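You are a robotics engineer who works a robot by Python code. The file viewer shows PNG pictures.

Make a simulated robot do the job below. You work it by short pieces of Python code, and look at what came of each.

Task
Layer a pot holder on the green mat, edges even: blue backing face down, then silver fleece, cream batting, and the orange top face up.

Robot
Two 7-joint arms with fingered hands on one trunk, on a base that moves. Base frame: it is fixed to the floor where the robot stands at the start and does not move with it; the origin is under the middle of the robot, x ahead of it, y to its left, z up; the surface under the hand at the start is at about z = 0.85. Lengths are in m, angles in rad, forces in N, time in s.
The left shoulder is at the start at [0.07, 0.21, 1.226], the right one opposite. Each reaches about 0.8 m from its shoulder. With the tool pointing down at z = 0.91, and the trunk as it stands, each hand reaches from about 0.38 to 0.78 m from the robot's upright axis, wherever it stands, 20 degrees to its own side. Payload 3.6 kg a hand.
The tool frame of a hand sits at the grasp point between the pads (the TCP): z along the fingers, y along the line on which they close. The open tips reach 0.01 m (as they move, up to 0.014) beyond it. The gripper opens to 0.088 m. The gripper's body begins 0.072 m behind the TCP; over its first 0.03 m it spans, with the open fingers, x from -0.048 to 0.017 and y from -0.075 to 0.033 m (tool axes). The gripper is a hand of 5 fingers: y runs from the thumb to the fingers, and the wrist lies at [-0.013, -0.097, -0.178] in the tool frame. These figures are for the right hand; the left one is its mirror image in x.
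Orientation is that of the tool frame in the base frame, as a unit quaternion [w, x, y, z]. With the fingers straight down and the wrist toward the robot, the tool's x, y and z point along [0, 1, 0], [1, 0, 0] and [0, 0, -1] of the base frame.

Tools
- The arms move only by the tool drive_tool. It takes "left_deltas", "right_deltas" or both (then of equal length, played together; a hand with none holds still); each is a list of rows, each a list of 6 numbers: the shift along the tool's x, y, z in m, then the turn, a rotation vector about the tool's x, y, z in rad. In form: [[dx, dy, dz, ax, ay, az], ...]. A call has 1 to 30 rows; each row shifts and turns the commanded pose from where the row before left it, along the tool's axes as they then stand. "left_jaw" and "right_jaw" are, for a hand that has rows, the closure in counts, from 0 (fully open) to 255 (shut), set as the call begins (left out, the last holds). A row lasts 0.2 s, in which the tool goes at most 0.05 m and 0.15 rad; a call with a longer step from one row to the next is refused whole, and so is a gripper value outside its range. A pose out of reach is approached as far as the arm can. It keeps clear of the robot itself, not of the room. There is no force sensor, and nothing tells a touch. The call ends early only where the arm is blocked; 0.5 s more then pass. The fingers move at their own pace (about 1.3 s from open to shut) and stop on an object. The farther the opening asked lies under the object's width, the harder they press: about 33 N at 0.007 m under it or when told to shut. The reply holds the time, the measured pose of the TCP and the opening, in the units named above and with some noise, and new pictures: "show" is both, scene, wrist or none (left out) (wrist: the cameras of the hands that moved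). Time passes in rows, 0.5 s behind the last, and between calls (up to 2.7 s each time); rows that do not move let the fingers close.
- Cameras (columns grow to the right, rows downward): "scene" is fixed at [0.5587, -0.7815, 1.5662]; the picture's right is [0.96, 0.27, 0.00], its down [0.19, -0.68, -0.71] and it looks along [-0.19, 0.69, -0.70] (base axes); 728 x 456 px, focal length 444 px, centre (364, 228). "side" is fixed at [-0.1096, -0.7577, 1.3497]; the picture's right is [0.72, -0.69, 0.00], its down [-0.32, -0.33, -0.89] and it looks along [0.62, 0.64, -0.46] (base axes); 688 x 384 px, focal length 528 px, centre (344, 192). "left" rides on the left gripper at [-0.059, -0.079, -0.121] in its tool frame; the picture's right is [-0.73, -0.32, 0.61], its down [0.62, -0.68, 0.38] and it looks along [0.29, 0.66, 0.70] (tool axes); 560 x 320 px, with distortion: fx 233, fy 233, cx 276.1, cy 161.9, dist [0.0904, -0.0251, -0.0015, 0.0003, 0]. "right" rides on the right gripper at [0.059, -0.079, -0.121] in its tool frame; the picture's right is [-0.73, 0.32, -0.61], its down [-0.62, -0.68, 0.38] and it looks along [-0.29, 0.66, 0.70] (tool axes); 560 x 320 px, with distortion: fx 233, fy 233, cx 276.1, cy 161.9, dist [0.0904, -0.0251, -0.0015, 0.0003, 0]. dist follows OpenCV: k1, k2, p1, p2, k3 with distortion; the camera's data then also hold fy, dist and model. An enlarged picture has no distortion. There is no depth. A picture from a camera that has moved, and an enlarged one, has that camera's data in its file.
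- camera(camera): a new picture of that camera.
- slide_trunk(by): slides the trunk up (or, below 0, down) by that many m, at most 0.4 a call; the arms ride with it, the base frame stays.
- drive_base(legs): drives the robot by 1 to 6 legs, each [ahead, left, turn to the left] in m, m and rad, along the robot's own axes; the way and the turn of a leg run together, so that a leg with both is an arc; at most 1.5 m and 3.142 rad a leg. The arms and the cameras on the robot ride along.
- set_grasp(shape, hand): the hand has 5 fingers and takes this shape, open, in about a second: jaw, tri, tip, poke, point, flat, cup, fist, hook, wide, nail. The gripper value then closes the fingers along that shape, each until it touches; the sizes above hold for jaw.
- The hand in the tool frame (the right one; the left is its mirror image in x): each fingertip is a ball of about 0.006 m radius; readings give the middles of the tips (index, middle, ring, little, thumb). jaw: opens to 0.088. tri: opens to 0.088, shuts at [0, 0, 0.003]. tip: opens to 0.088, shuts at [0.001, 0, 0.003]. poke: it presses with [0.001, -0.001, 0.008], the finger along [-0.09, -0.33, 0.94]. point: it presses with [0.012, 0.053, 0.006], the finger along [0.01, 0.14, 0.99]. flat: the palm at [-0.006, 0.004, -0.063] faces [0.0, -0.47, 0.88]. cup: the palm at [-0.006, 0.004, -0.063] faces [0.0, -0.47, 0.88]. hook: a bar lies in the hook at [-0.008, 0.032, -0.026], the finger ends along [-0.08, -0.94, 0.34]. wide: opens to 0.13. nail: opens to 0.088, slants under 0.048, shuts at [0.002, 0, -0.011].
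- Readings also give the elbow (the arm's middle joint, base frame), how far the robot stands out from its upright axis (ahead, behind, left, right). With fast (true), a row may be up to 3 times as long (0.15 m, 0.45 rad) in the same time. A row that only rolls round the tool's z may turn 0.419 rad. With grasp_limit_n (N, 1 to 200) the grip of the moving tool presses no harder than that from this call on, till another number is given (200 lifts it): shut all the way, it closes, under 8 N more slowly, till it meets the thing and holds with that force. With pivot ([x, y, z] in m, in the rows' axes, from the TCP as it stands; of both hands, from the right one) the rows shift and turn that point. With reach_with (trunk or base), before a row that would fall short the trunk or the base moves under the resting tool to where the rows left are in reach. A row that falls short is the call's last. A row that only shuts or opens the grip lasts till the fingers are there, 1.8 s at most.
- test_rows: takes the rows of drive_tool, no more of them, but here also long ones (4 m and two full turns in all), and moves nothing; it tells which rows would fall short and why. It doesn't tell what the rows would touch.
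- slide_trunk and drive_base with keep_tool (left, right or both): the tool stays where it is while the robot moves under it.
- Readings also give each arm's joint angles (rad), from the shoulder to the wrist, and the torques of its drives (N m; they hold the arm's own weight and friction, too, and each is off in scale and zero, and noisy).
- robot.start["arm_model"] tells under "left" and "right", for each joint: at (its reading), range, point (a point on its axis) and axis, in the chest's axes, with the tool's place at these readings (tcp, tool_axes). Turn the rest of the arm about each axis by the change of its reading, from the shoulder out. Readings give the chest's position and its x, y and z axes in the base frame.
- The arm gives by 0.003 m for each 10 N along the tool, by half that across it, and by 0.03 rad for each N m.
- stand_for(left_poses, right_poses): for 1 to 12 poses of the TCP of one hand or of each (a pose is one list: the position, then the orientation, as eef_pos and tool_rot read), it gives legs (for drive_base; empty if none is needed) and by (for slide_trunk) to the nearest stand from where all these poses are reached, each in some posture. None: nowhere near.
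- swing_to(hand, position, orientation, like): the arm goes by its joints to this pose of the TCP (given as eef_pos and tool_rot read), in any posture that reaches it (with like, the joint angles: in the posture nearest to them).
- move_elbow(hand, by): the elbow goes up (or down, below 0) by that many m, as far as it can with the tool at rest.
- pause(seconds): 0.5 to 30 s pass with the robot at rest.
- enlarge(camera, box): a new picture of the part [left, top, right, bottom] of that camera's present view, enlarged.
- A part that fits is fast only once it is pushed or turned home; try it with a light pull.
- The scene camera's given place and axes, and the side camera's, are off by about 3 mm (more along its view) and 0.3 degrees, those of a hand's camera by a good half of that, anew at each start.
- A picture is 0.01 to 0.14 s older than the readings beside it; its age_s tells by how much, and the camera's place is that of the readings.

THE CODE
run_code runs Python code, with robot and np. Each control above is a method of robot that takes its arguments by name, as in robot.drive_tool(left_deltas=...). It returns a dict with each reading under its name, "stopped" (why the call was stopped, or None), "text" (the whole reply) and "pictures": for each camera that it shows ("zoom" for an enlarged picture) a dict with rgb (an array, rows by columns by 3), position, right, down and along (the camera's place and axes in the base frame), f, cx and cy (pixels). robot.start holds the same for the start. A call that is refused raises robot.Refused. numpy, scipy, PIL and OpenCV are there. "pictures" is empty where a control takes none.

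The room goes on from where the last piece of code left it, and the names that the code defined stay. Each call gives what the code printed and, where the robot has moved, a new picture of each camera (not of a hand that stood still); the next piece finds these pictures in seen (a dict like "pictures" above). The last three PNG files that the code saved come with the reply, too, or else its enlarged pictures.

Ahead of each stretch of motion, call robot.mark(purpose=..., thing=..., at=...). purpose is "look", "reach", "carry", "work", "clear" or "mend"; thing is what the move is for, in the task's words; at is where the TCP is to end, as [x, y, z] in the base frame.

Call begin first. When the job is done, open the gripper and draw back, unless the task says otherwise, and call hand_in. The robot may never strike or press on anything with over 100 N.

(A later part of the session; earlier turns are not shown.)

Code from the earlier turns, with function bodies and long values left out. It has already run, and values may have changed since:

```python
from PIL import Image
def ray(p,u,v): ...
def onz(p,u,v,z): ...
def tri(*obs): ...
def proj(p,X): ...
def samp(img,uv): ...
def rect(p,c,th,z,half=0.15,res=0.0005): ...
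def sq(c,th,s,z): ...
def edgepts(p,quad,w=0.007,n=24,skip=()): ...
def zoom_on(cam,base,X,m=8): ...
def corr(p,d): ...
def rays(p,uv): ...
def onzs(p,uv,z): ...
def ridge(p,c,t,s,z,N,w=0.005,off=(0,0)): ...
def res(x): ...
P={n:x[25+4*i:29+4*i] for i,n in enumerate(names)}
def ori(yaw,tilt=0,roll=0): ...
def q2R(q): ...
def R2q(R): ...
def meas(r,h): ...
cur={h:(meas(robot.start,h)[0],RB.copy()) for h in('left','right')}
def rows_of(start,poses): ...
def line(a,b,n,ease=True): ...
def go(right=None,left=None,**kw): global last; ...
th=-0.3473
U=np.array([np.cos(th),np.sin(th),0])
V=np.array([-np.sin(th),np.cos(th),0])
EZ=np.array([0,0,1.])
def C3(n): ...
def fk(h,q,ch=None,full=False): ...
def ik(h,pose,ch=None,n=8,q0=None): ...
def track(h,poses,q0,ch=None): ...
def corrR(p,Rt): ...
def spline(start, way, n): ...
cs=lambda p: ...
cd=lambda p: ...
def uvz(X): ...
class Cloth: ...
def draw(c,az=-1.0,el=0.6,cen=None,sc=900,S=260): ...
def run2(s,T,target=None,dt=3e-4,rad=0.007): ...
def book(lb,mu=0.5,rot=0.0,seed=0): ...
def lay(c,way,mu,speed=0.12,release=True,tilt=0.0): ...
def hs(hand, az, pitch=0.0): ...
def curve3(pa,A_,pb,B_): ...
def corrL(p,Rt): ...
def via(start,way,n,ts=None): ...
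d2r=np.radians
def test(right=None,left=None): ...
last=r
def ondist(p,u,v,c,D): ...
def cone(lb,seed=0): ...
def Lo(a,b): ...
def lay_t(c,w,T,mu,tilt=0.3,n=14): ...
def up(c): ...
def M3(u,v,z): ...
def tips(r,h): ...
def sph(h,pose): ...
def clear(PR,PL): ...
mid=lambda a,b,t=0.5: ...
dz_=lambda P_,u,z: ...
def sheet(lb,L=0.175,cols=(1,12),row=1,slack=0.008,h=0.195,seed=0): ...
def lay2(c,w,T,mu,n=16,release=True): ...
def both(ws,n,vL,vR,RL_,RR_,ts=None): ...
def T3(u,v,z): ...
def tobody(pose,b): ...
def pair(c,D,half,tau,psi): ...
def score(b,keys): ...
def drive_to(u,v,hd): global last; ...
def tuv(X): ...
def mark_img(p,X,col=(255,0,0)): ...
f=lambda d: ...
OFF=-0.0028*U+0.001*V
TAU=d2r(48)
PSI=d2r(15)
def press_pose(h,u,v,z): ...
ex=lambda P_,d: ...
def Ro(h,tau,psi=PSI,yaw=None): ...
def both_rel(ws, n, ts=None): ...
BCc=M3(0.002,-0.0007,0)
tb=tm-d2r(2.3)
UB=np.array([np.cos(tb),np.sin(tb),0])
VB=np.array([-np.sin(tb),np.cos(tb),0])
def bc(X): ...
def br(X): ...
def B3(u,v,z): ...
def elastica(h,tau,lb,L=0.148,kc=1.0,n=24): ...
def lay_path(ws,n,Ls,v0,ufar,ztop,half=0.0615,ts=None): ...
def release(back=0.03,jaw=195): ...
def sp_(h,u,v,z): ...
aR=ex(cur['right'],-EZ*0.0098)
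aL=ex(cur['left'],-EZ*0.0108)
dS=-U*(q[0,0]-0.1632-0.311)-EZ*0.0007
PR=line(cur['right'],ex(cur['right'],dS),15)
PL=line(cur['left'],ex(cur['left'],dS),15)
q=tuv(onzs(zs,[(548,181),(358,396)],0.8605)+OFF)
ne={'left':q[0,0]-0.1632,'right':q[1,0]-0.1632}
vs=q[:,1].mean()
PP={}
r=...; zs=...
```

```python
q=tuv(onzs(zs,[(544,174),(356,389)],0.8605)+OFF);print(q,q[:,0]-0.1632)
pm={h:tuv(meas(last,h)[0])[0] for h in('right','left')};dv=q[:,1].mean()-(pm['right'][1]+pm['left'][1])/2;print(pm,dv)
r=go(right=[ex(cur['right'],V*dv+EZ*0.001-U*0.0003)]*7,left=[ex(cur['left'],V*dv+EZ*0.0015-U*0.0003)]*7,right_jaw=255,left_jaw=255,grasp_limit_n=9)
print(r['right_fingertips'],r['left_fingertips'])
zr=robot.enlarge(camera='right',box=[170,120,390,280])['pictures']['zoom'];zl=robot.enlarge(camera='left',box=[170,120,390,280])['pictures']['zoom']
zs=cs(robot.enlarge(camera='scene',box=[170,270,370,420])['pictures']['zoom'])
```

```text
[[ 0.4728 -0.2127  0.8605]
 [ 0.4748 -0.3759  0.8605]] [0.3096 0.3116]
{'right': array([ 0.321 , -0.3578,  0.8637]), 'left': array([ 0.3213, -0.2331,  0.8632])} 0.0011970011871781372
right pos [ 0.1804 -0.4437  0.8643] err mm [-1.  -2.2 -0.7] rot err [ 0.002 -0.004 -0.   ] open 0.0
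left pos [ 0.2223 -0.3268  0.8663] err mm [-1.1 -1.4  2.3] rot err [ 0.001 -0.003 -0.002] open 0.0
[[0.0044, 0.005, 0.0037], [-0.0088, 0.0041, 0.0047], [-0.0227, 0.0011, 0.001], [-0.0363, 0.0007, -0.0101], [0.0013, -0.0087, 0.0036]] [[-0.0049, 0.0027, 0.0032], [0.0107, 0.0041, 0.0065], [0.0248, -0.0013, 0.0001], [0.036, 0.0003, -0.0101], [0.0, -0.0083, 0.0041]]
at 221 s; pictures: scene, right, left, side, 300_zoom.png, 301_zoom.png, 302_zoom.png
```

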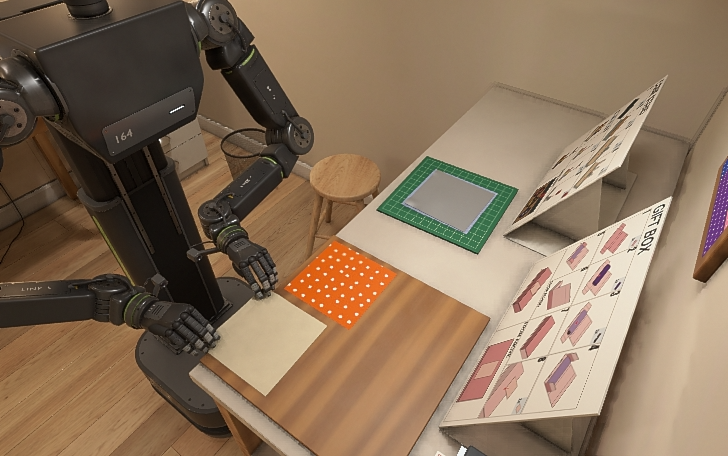

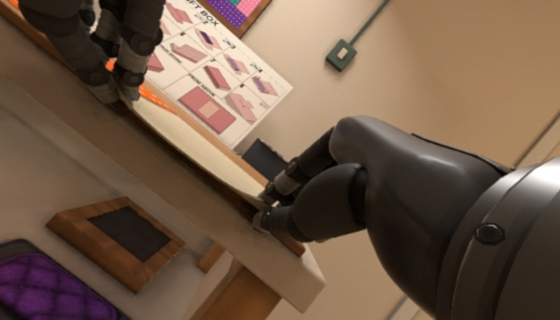

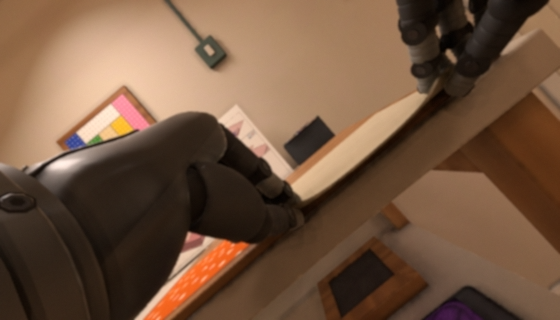

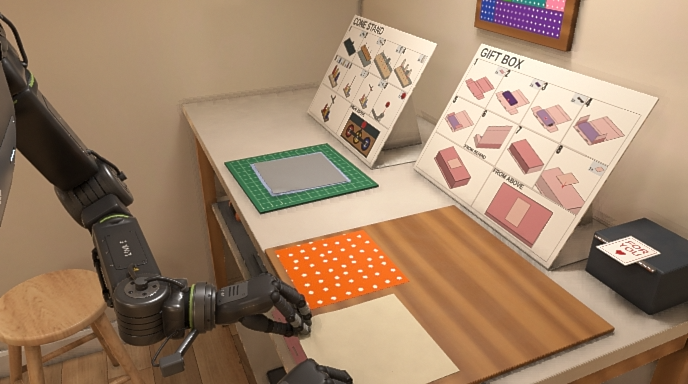

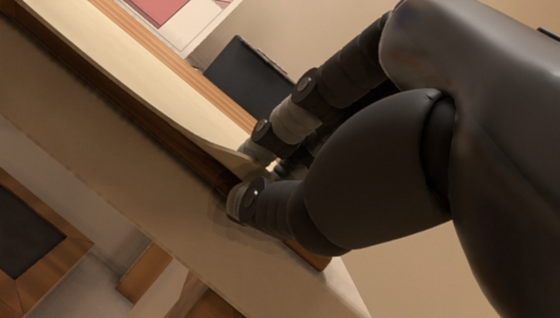

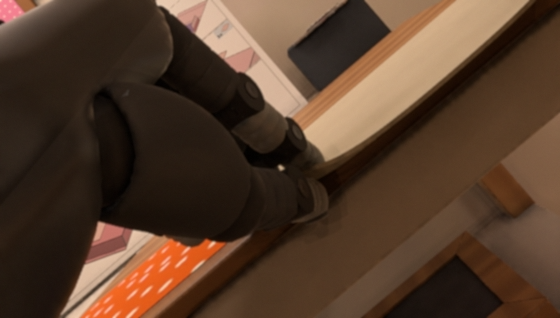

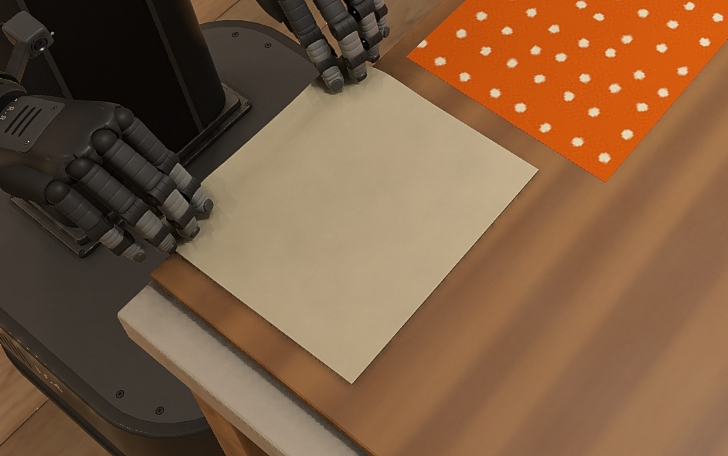

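```python
q=tuv(onzs(zs,[(539,170),(352,384)],0.8605)+OFF);pR_=tuv(meas(last,'right')[0])[0];pL_=tuv(meas(last,'left')[0])[0]
print(q,pL_,pR_,'far corner minus TCP',q[0]-pL_,q[1]-pR_)
robot.mark(purpose='carry',thing='cream batting',at=B3(-0.062,-0.057,0.881).tolist())
PR,PL=both_rel([(EZ*0.015+U*0.001,d2r(47)),(EZ*0.055+U*0.014,d2r(42))],6,[0,0.4,1])
r=go(right=PR,left=PL);print(r['right_fingertips'],r['left_fingertips'])
zs=cs(robot.enlarge(camera='scene',box=[160,250,370,410])['pictures']['zoom'])
```

```text
[[ 0.4685 -0.2123  0.8605]
 [ 0.4711 -0.3751  0.8605]] [ 0.3203 -0.2316  0.8663] [ 0.3206 -0.3558  0.8643] far corner minus TCP [ 0.1483  0.0194 -0.0058] [ 0.1505 -0.0193 -0.0038]
right pos [ 0.195  -0.4482  0.9181] err mm [ 0.4 -2.  -1.9] rot err [ 0.001 -0.006 -0.004] open 0.0
left pos [ 0.2364 -0.3327  0.9185] err mm [-0.2 -2.5 -0.5] rot err [-0.    -0.003 -0.006] open 0.0
[[0.0062, 0.0014, 0.0029], [-0.0102, -0.0017, 0.0039], [-0.0233, -0.0019, 0.0], [-0.0363, -0.0004, -0.0101], [0.0015, -0.0066, 0.0036]] [[-0.0038, 0.0021, 0.003], [0.0087, 0.004, 0.0052], [0.0248, -0.0013, 0.0001], [0.0363, -0.0002, -0.0092], [0.0003, -0.0064, 0.0028]]
at 223 s; pictures: scene, right, left, side, 305_zoom.png
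```

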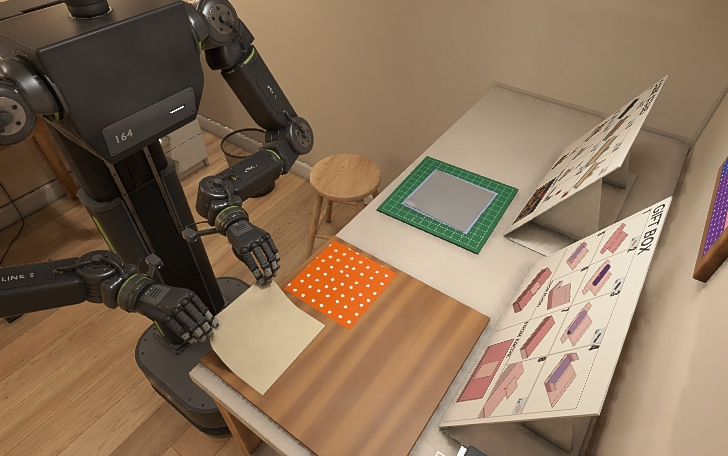

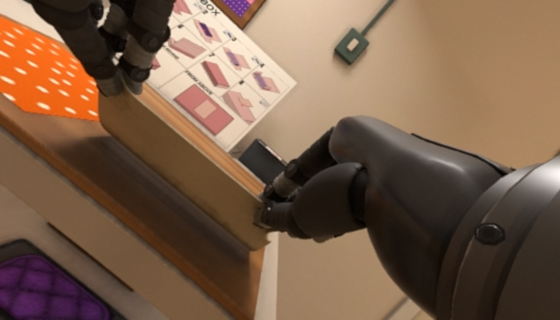

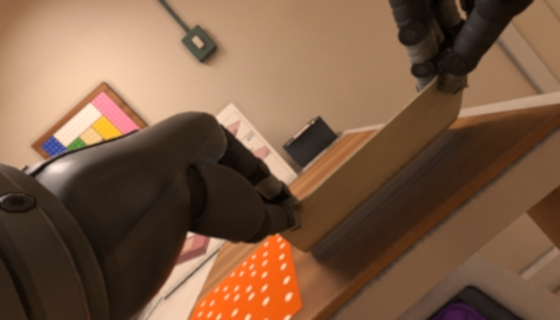

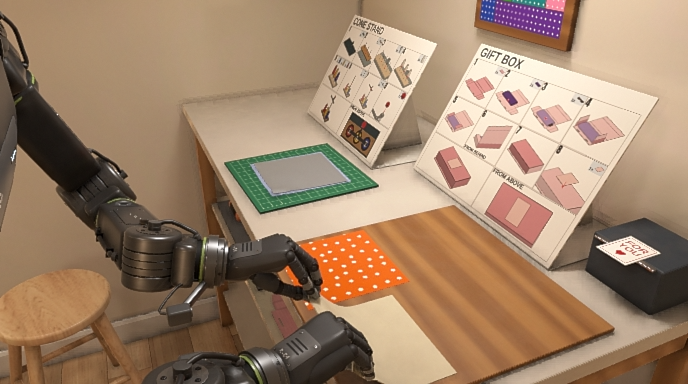

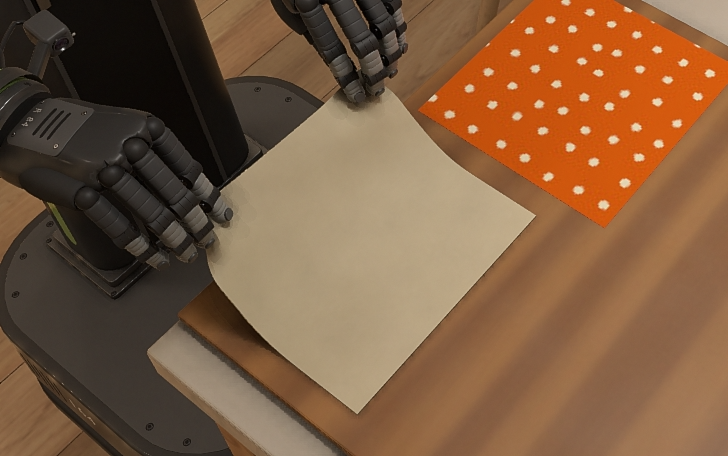

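```python
PR,PL=both_rel([(EZ*0.06+U*0.04,d2r(38)),(EZ*0.115+U*0.105+V*0.01,d2r(34)),(EZ*0.13+U*0.175+V*0.14,d2r(32)),(EZ*0.125+U*0.225+V*0.29,d2r(32))],22,[0,0.2,0.41,0.69,1])
if test(PR,PL):
    r=go(right=PR,left=PL);print(r['right_joint angles'],r['left_joint angles'])
    vmid=float((meas(r,'left')[0]+meas(r,'right')[0])@V/2);pb=np.array(list(r['robot x, y, heading'][:2])+[0])
    r=drive_to(float(pb@U),float(pb@V)+(B3(0.08,0.002,0)@V-vmid)+0.003,th)
    zs=cs(robot.enlarge(camera='scene',box=[370,120,540,255])['pictures']['zoom']);zd=cd(robot.enlarge(camera='side',box=[215,95,395,220])['pictures']['zoom'])
```

```text
every row is in reach
right pos [ 0.5029 -0.2513  1.0458] err mm [-1.9 -1.2  0.8] rot err [ 0.003 -0.004  0.001] open 0.0
left pos [ 0.5458 -0.1339  1.0447] err mm [-1.   0.2  0.7] rot err [ 0.001 -0.009 -0.004] open 0.0
[1.056, 0.075, -1.152, 1.436, 0.002, -1.089, 1.051] [0.634, 0.773, -0.517, 1.777, 0.602, -0.766, 0.38]
base -0.08837409106113266 0.07021303318557484 -20.110818609091893 None
left [[0.5593 0.3039 1.0443]]
right [[0.5595 0.1777 1.0441]]
at 231 s; pictures: scene, right, left, side, 310_zoom.png, 311_zoom.png
```

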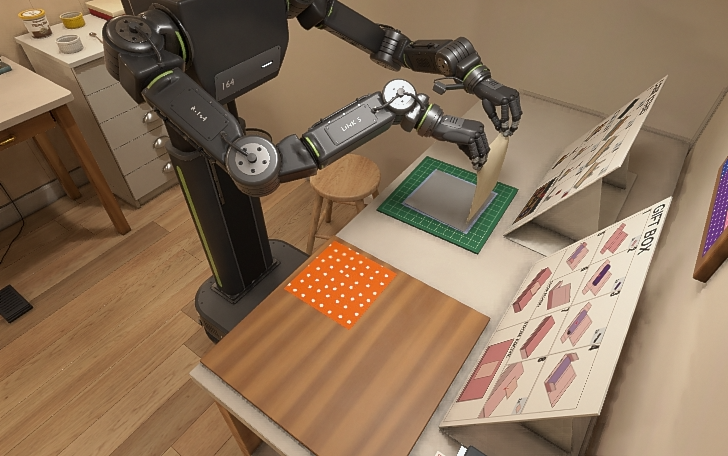

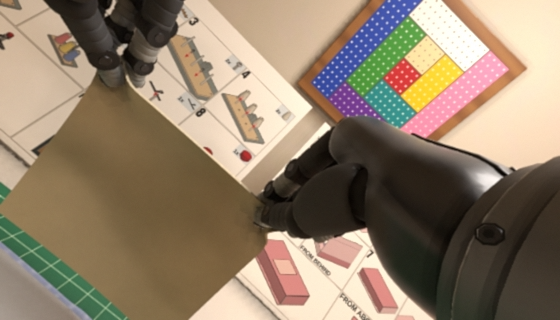

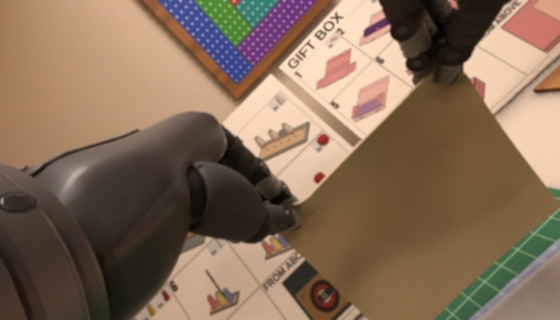

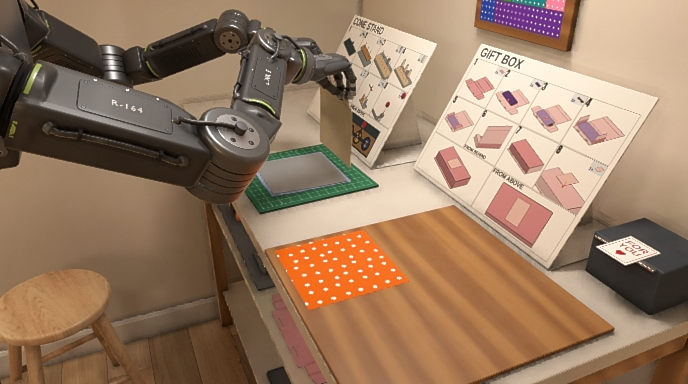

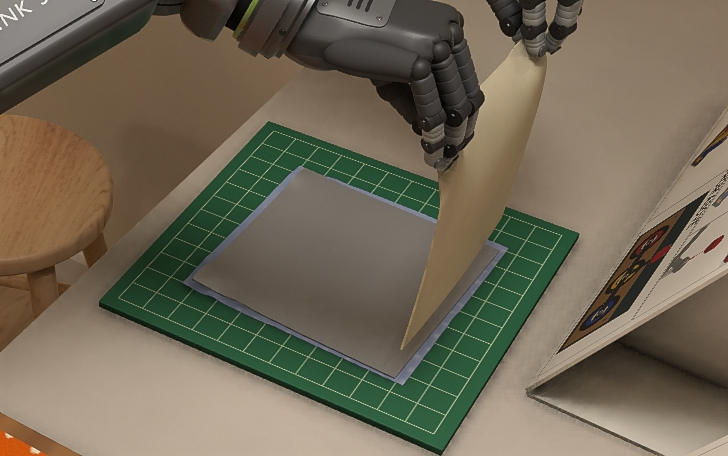

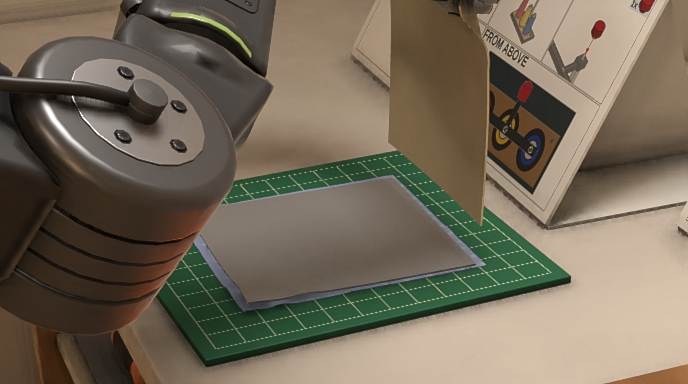

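```python
def hang_corners(a,b,c_,S=0.1632):
    X,e=tri((zs,*a),(zd,*b));o,d=ray(zd,*c_);ss=np.linspace(1,1.4,4001);pts=o+ss[:,None]*d;pts=pts[(pts-X)@VB>0];Y=pts[np.argmin(abs(np.linalg.norm(pts-X,axis=1)-S))]
    print('right',bc(X),e,'left',bc(Y),proj(zs,Y));print('hands',br(cur['right'][0]),br(cur['left'][0]));return bc(X)[0],bc(Y)[0]
cR,cL=hang_corners((401,350),(482,225),(389,143));print(last['right_elbow'],tuv(np.array(last['right_elbow'])))
print('silver',bc(onzs(zs,[(400,375),(499,249),(192,277),(303,168)],0.860)))
```

```text
right [[ 0.0806 -0.0901  0.8903]] [0.0, 0.0] left [[0.0783 0.0731 0.8903]] [[500.2789 219.0443]]
hands [[ 0.0761 -0.0656  1.0441]] [[0.0762 0.0606 1.0443]]
[0.1913, -0.2157, 1.0875] [[ 0.2533 -0.1377  1.0875]]
silver [[ 0.0808 -0.0808  0.86  ]
 [ 0.0815  0.0789  0.86  ]
 [-0.084  -0.0771  0.86  ]
 [-0.0814  0.0814  0.86  ]]
at 231 s; pictures: none, as the robot has not moved
```

```python
Ls={'right':0.152,'left':0.152}
PR,PL=lay_path([(0.0,0.162,32),(0.0005,0.152,32),(0.010,0.146,32),(0.026,0.136,33),(0.045,0.12,34),(0.067,0.10,35),(0.090,0.08,36)],19,Ls,0.0055,0.0825,0.8605,half=0.063,ts=[0,0.22,0.36,0.48,0.6,0.72,0.85,1])
if test(PR+[(B3(-0.062,-0.058,0.881),Ro('right',d2r(34)))],PL+[(B3(-0.065,0.065,0.881),Ro('left',d2r(34)))]):
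    r=go(right=PR,left=PL);print(r['right_elbow'])
    zs=cs(robot.enlarge(camera='scene',box=[370,120,540,255])['pictures']['zoom'])
    Image.fromarray(rect(zs,BCc,tb,0.861,0.13,0.0003)).save('a.png');Image.fromarray(zs['rgb']).save('b.png')
```

```text
every row is in reach
right pos [0.5086 0.0108 0.9426] err mm [-0.9 -2.1  1. ] rot err [ 0.005 -0.001 -0.001] open 0.0
left pos [0.5511 0.1271 0.9422] err mm [-1.  -4.4  0.6] rot err [ 0.003 -0.003 -0.001] open 0.0
[0.1374, -0.213, 1.0118]
at 236 s; pictures: scene, right, left, side, a.png, b.png
```

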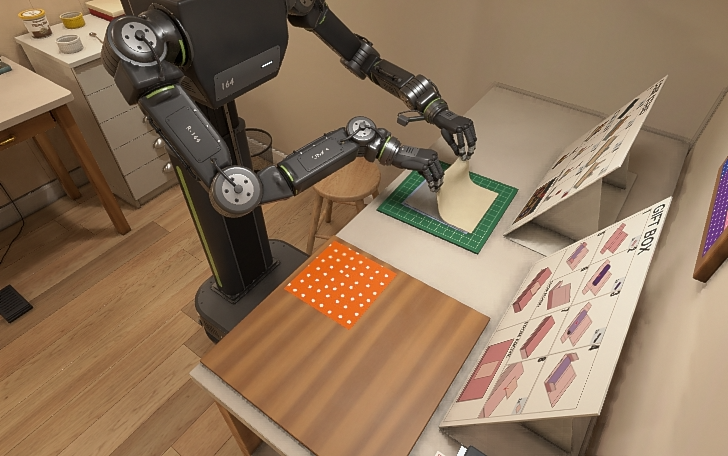

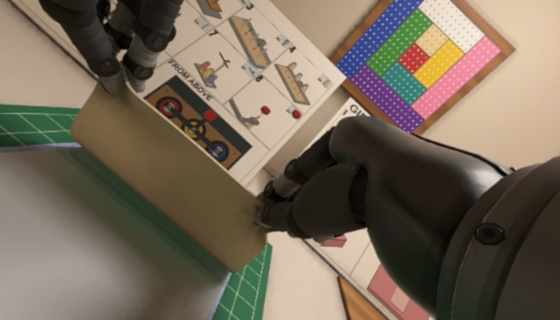

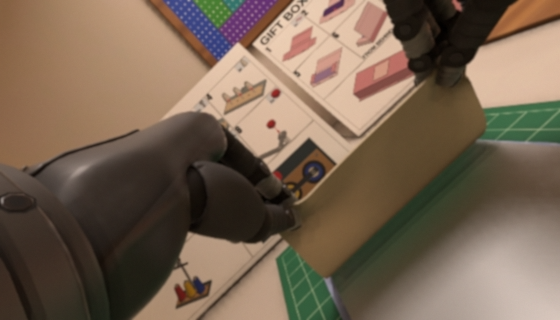

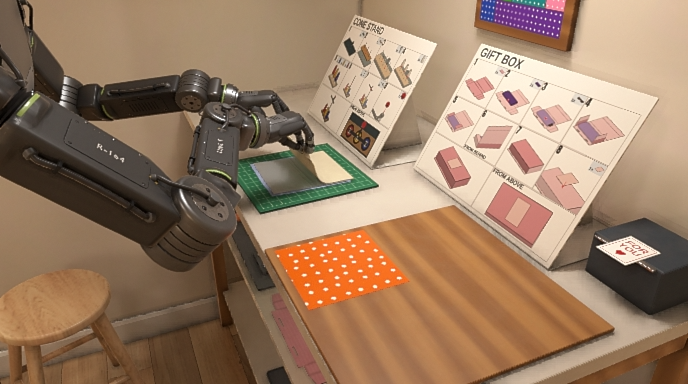

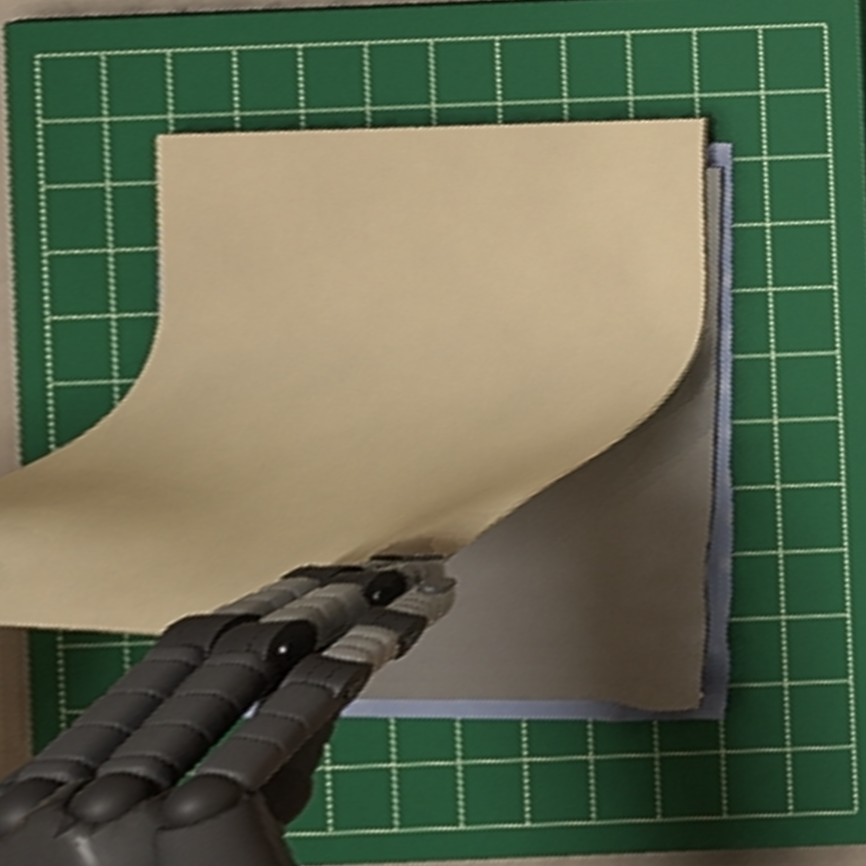

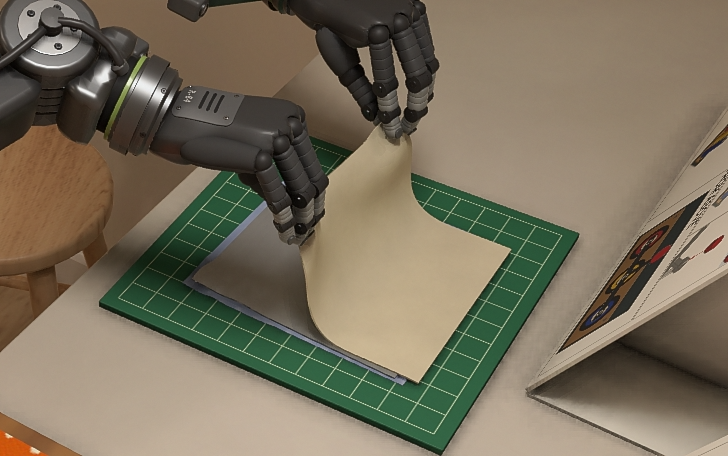

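```python
PR,PL=lay_path([(0.115,0.06,37),(0.131,0.04,36),(0.139,0.021,34)],10,Ls,0.005,0.083,0.8605,half=0.0635)
r=go(right=PR,left=PL);print(br(meas(r,'right')[0]),br(meas(r,'left')[0]))
zs=cs(robot.enlarge(camera='scene',box=[370,120,540,255])['pictures']['zoom'])
Image.fromarray(rect(zs,BCc,tb,0.861,0.13,0.0003)).save('a.png');Image.fromarray(zs['rgb']).save('b.png')
```

```text
right pos [0.4619 0.0271 0.8807] err mm [-1.  -1.4 -1.1] rot err [ 0.    -0.003 -0.002] open 0.0
left pos [0.5052 0.1444 0.8828] err mm [-0.6 -3.7  1. ] rot err [-0.002 -0.001 -0.003] open 0.0
[[-0.0583 -0.0602  0.8807]] [[-0.0572  0.0649  0.8828]]
at 239 s; pictures: scene, right, left, side, a.png, b.png
```

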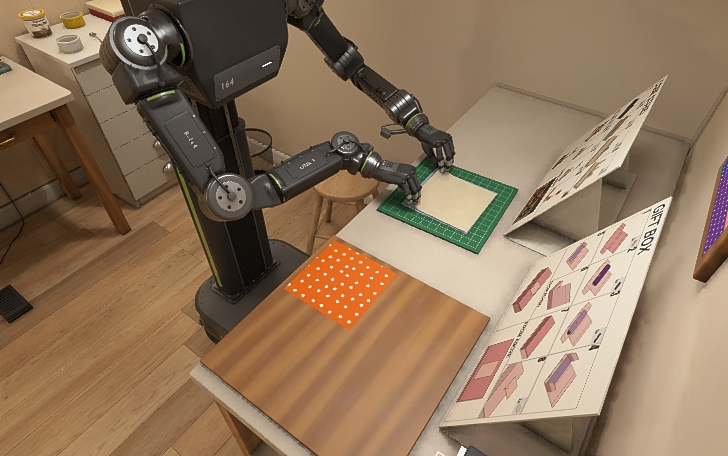

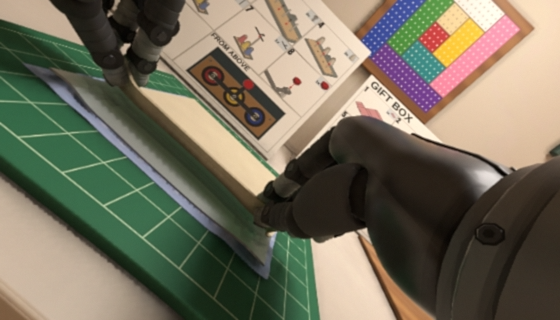

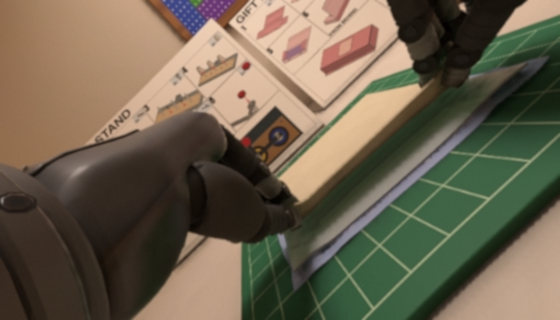

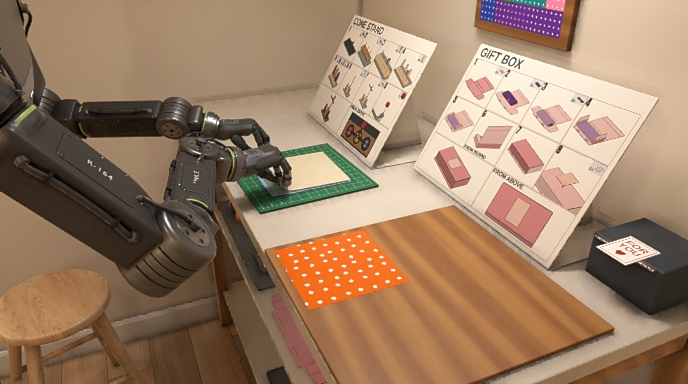

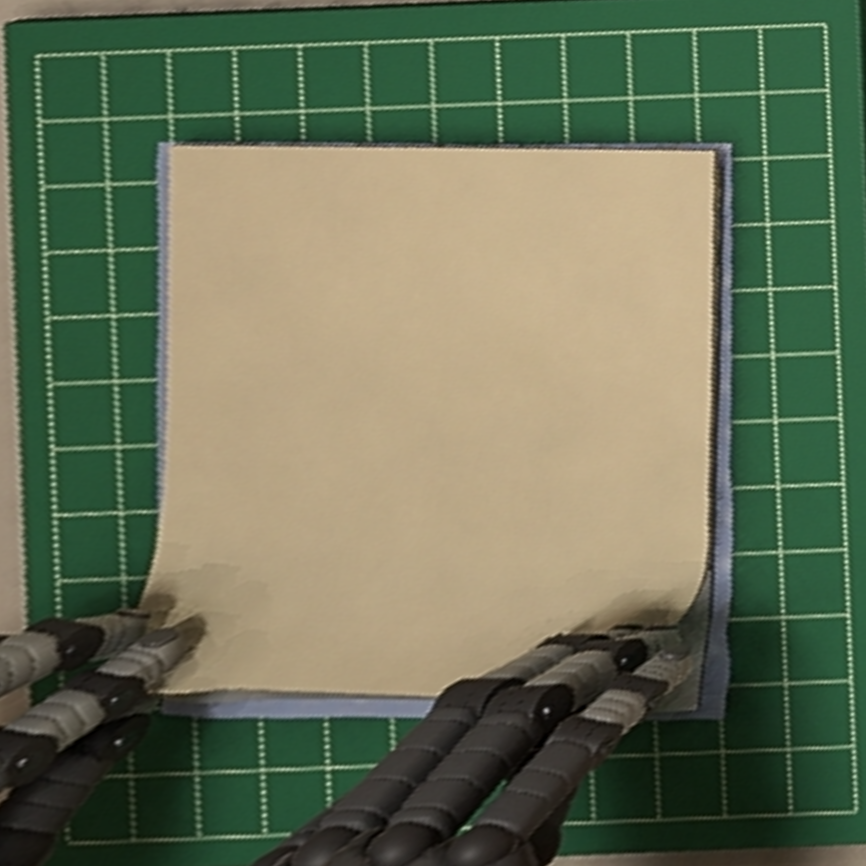

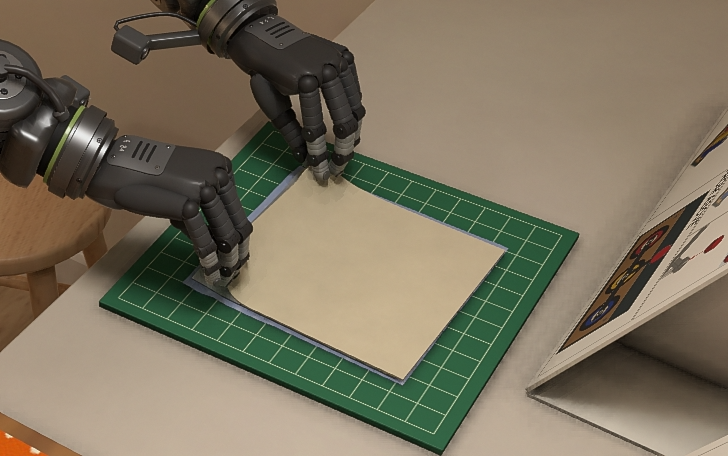

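```python
PR=line(cur['right'],ex(cur['right'],-UB*0.0042+VB*0.001),3);PL=line(cur['left'],ex(cur['left'],-UB*0.0048+VB*0.001),3)
r=go(right=PR,left=PL)
zs=cs(robot.enlarge(camera='scene',box=[370,120,540,255])['pictures']['zoom'])
Image.fromarray(rect(zs,BCc,tb,0.861,0.13,0.0003)).save('a.png')
```

```text
right pos [0.4581 0.029  0.881 ] err mm [-1.2 -1.9 -0.8] rot err [ 0.001 -0.004  0.   ] open 0.0
left pos [0.5012 0.148  0.8826] err mm [-0.4 -2.6  0.8] rot err [-0.002 -0.001 -0.003] open 0.0
at 240 s; pictures: scene, left, side, a.png
```

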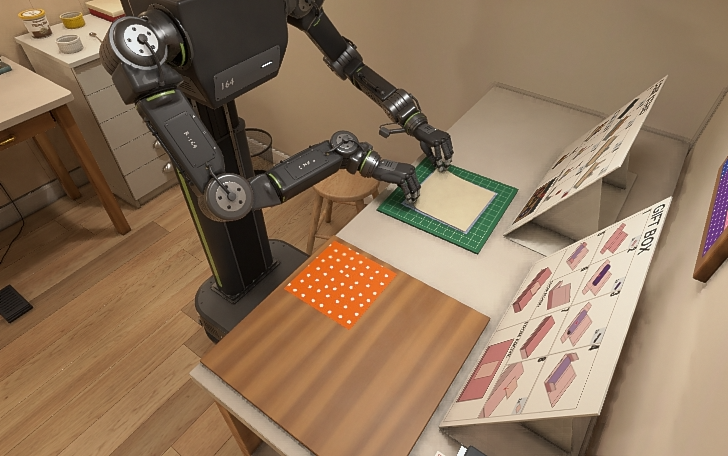

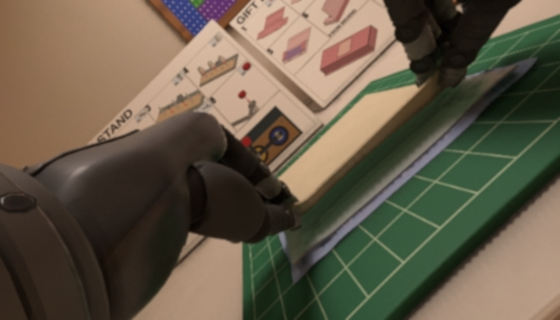

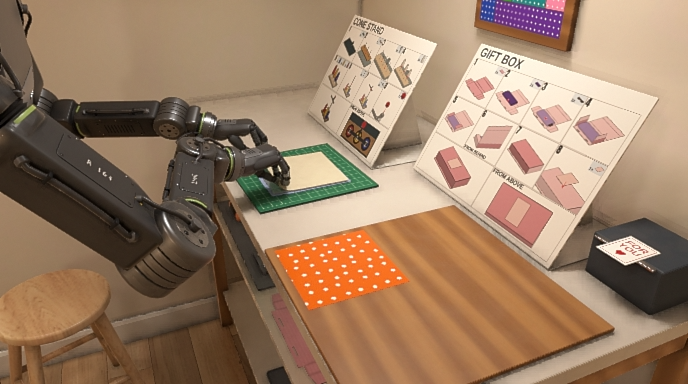

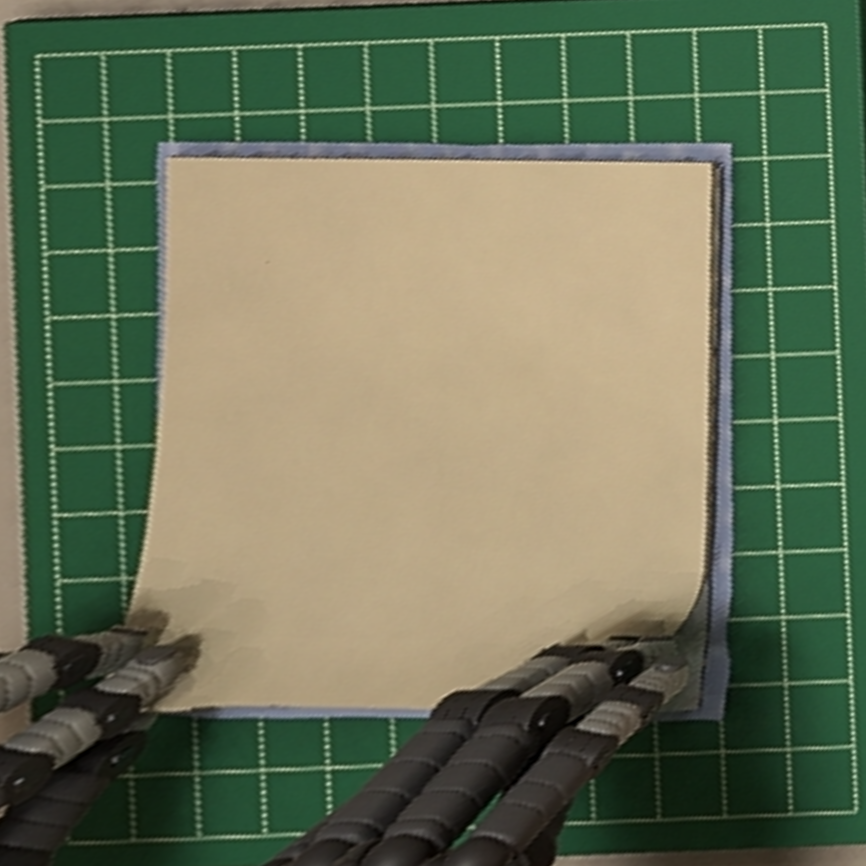

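```python
robot.mark(purpose='clear',thing='cream batting',at=(cur['right'][0]+EZ*0.06-UB*0.042).tolist())
r=release()
zs=cs(robot.enlarge(camera='scene',box=[370,140,530,255])['pictures']['zoom']);zd=cd(robot.enlarge(camera='side',box=[215,125,385,225])['pictures']['zoom'])
Image.fromarray(rect(zs,BCc,tb,0.861,0.13,0.0003)).save('a.png');Image.fromarray(zs['rgb']).save('b.png');Image.fromarray(zd['rgb']).save('c.png')
print(r['right_elbow'],r['right_joint angles'])
```

```text
every row is in reach
right pos [0.4179 0.0409 0.9438] err mm [-1.9 -4.1  2. ] rot err [ 0.    -0.003 -0.002] open 0.0219
left pos [0.4612 0.161  0.9413] err mm [-0.9 -3.8 -0.5] rot err [-0.001 -0.002 -0.001] open 0.0206
[0.0924, -0.201, 0.9733] [0.564, 0.152, -1.286, 1.899, -0.515, -1.309, 1.147]
at 243 s; pictures: scene, right, left, side, a.png, b.png, c.png
```

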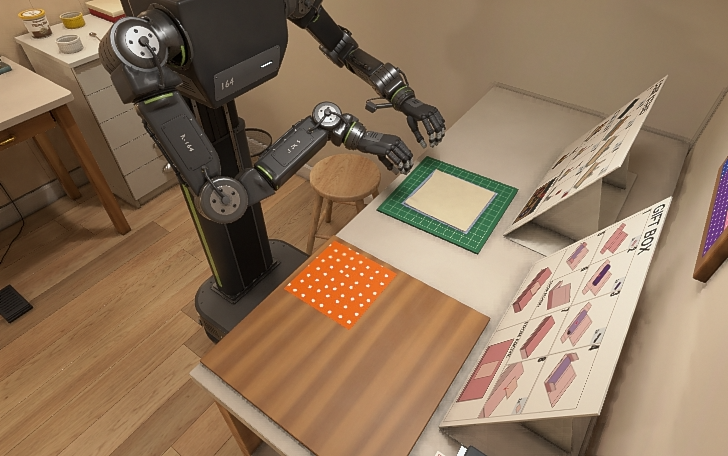

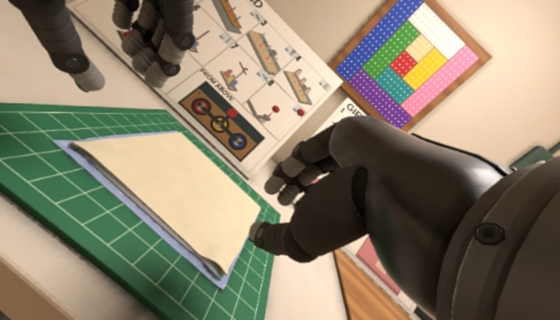

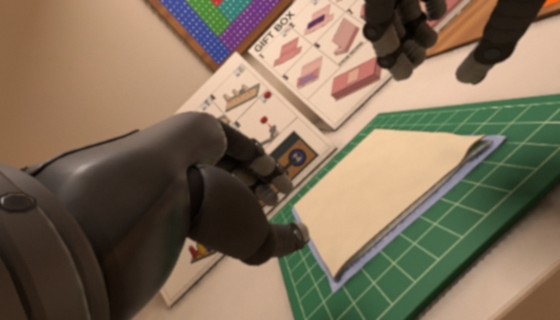

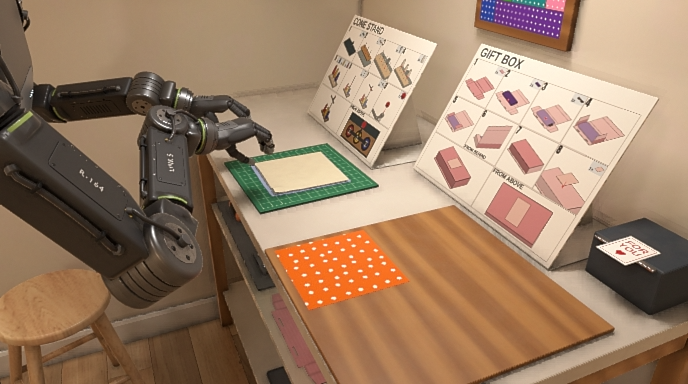

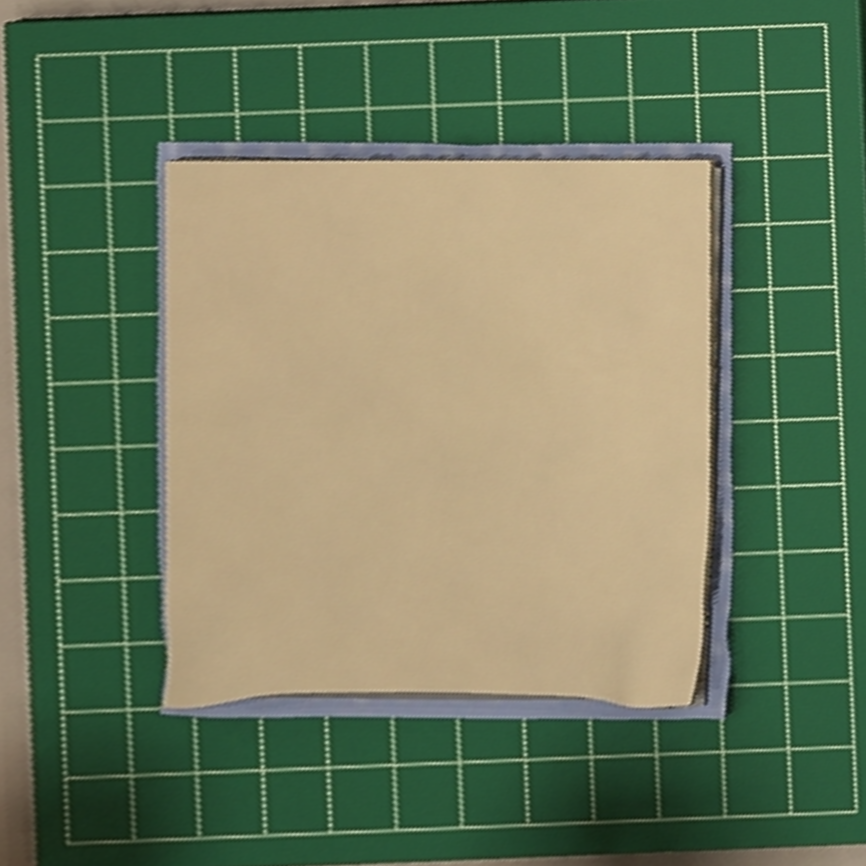

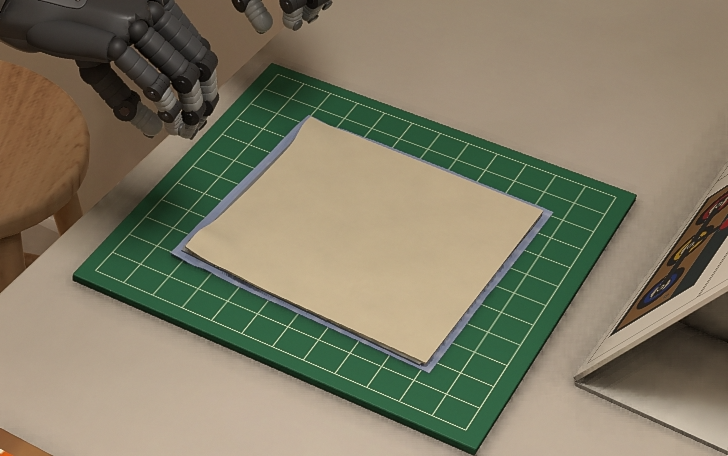

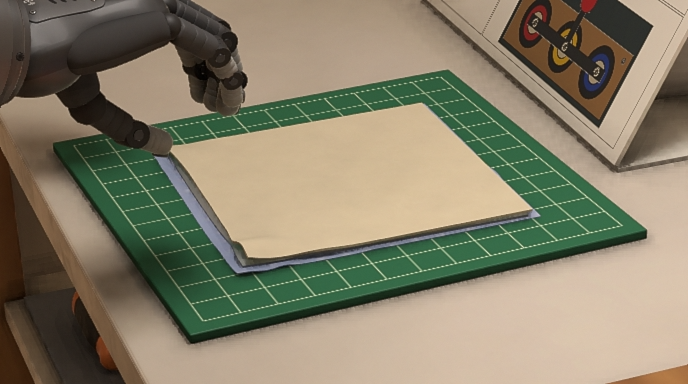

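```python
vo=C3('orange')@V+0.001;uo=C3('orange')@U-P['orange'][3]/2-0.0028;print(uo,vo)
RR_=ori(th+PSI,-TAU);RL_=ori(th-PSI,-TAU);zt=0.8585+0.0003+0.006
bias={'right':np.array([-0.001,-0.002,0.0]),'left':np.array([-0.001,-0.003,0.0])}
PP={};ext={}
for h,sg in(('right',-1),('left',1)):
    hv_=ex(press_pose(h,uo+0.026,vo+sg*0.056,zt+0.008),-bias[h])
    PP[h]=via(cur[h],[(hv_[0]+EZ*0.085+V*0.13-U*0.005,mid(cur[h],hv_,0.6)),(hv_[0]+EZ*0.04-U*0.01+V*0.008,hv_[1]),hv_],19,[0,0.42,0.76,1])
    g=(T3(0.3212,vo+sg*0.0617,0.863),hv_[1]);ext[h]=[ex(hv_,-EZ*0.012),ex(hv_,-EZ*0.012-U*0.033),g,(g[0]+EZ*0.17+U*0.12,Ro(h,d2r(34))),(B3(0.083,sg*0.063,1.02),Ro(h,d2r(32))),(B3(-0.06,sg*0.063,0.883),Ro(h,d2r(34)))]
    print(h,[tuple(np.round(tuv(p+R@[0,-0.041,0.002])[0,[0,2]],3).tolist()) for p,R in PP[h][6::2]])
print(clear(PP['right'],PP['left']))
robot.mark(purpose='reach',thing='orange top',at=PP['right'][-1][0].tolist())
if test(PP['right']+ext['right'],PP['left']+ext['left']):
    r=go(right=PP['right'],left=PP['left'],right_jaw=52,left_jaw=52);print(tuv(tips(r,'right')),tuv(tips(r,'left')),r['right_joint angles'],r['left_joint angles'])
    zs=cs(robot.enlarge(camera='scene',box=[240,205,420,340])['pictures']['zoom'])
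```

```text
0.3428393297862398 -0.11334327161589941
right [(0.311, 0.905), (0.306, 0.896), (0.304, 0.879), (0.304, 0.858), (0.307, 0.84), (0.311, 0.824), (0.315, 0.812)]
left [(0.31, 0.905), (0.306, 0.896), (0.303, 0.879), (0.304, 0.858), (0.307, 0.84), (0.31, 0.824), (0.315, 0.812)]
[0.034 0.034 0.034 0.034 0.034 0.034 0.034 0.035 0.035 0.035 0.036 0.036 0.036 0.036 0.036 0.036 0.036 0.036 0.036]
every row is in reach
right pos [ 0.2607 -0.2806  0.8432] err mm [-0.2 -2.3 -1. ] rot err [ 0.001 -0.007 -0.005] open 0.0707
left pos [ 0.3017 -0.1658  0.8436] err mm [-1.2 -4.6 -0.6] rot err [-0.001 -0.001  0.004] open 0.0717
[[ 0.368  -0.1627  0.8715]
 [ 0.3714 -0.1764  0.8708]
 [ 0.3726 -0.1907  0.874 ]
 [ 0.3672 -0.205   0.8827]
 [ 0.3157 -0.1814  0.8103]] [[ 0.3668 -0.0649  0.8724]
 [ 0.3727 -0.0509  0.8715]
 [ 0.373  -0.0386  0.8746]
 [ 0.3664 -0.0238  0.8822]
 [ 0.3154 -0.0465  0.8101]] [-0.042, 1.103, -0.937, 1.915, -1.52, -0.763, 2.365] [-0.047, -0.026, -0.951, 1.569, -1.501, -0.698, 1.482]
at 248 s; pictures: scene, right, left, side, 330_zoom.png
```

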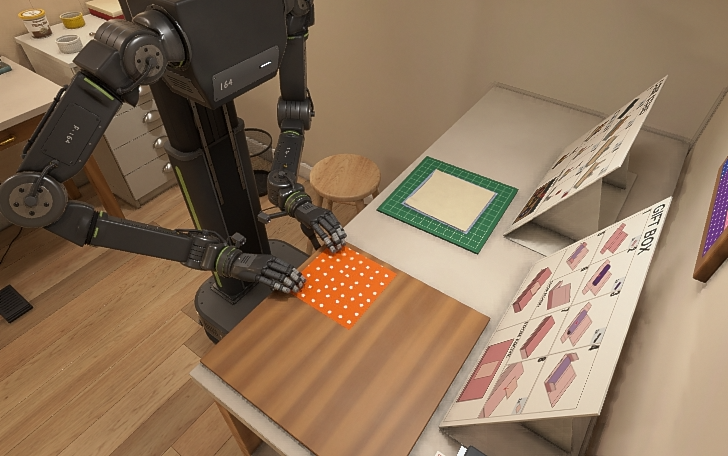

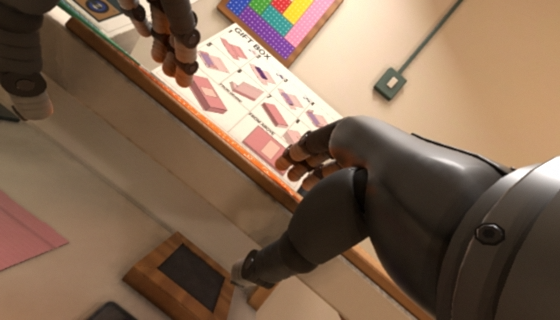

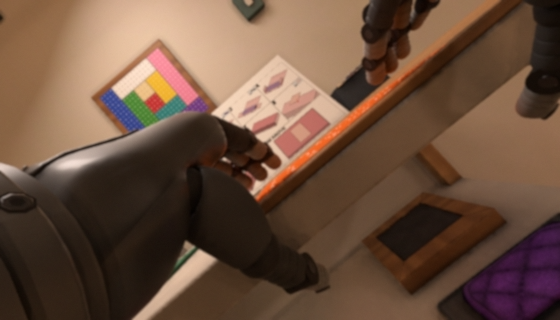

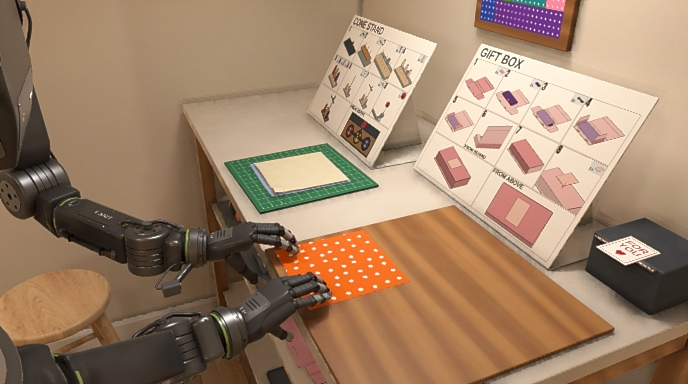

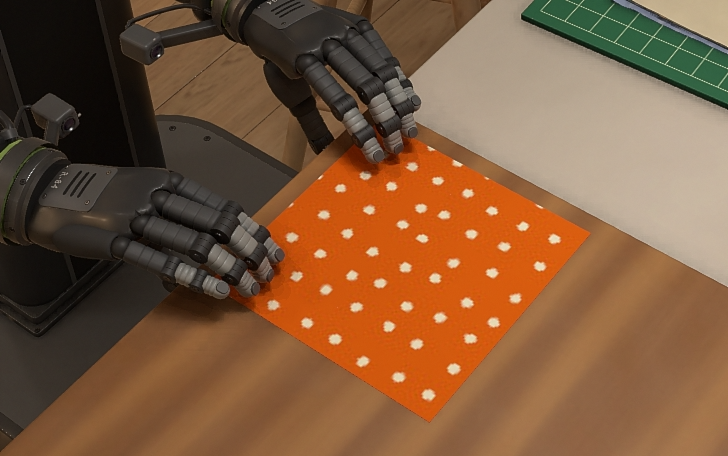

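```python
aR=ex(cur['right'],-EZ*0.0100);aL=ex(cur['left'],-EZ*0.0107)
robot.mark(purpose='work',thing='orange top',at=(aR[0]-U*0.032).tolist())
PR=line(cur['right'],aR,3)+[aR]+line(aR,ex(aR,-U*0.031),7);PL=line(cur['left'],aL,3)+[aL]+line(aL,ex(aL,-U*0.031),7)
r=go(right=PR,left=PL);print(tuv(tips(r,'right')),tuv(tips(r,'left')))
zs=cs(robot.enlarge(camera='scene',box=[240,205,420,340])['pictures']['zoom'])
```

```text
right pos [ 0.2317 -0.2695  0.8336] err mm [-0.1 -1.8 -0.6] rot err [ 0.004 -0.013 -0.004] open 0.0713
left pos [ 0.272  -0.1521  0.8345] err mm [-1.8 -1.4  1. ] rot err [-0.004 -0.005  0.004] open 0.071
[[ 0.3371 -0.1623  0.8629]
 [ 0.341  -0.1751  0.8627]
 [ 0.3415 -0.1902  0.8645]
 [ 0.336  -0.2046  0.8731]
 [ 0.2848 -0.1807  0.8005]] [[ 0.3341 -0.0621  0.8635]
 [ 0.3377 -0.0482  0.8617]
 [ 0.3403 -0.0358  0.8656]
 [ 0.3336 -0.021   0.8732]
 [ 0.283  -0.0438  0.8009]]
at 251 s; pictures: scene, right, left, side, 333_zoom.png
```

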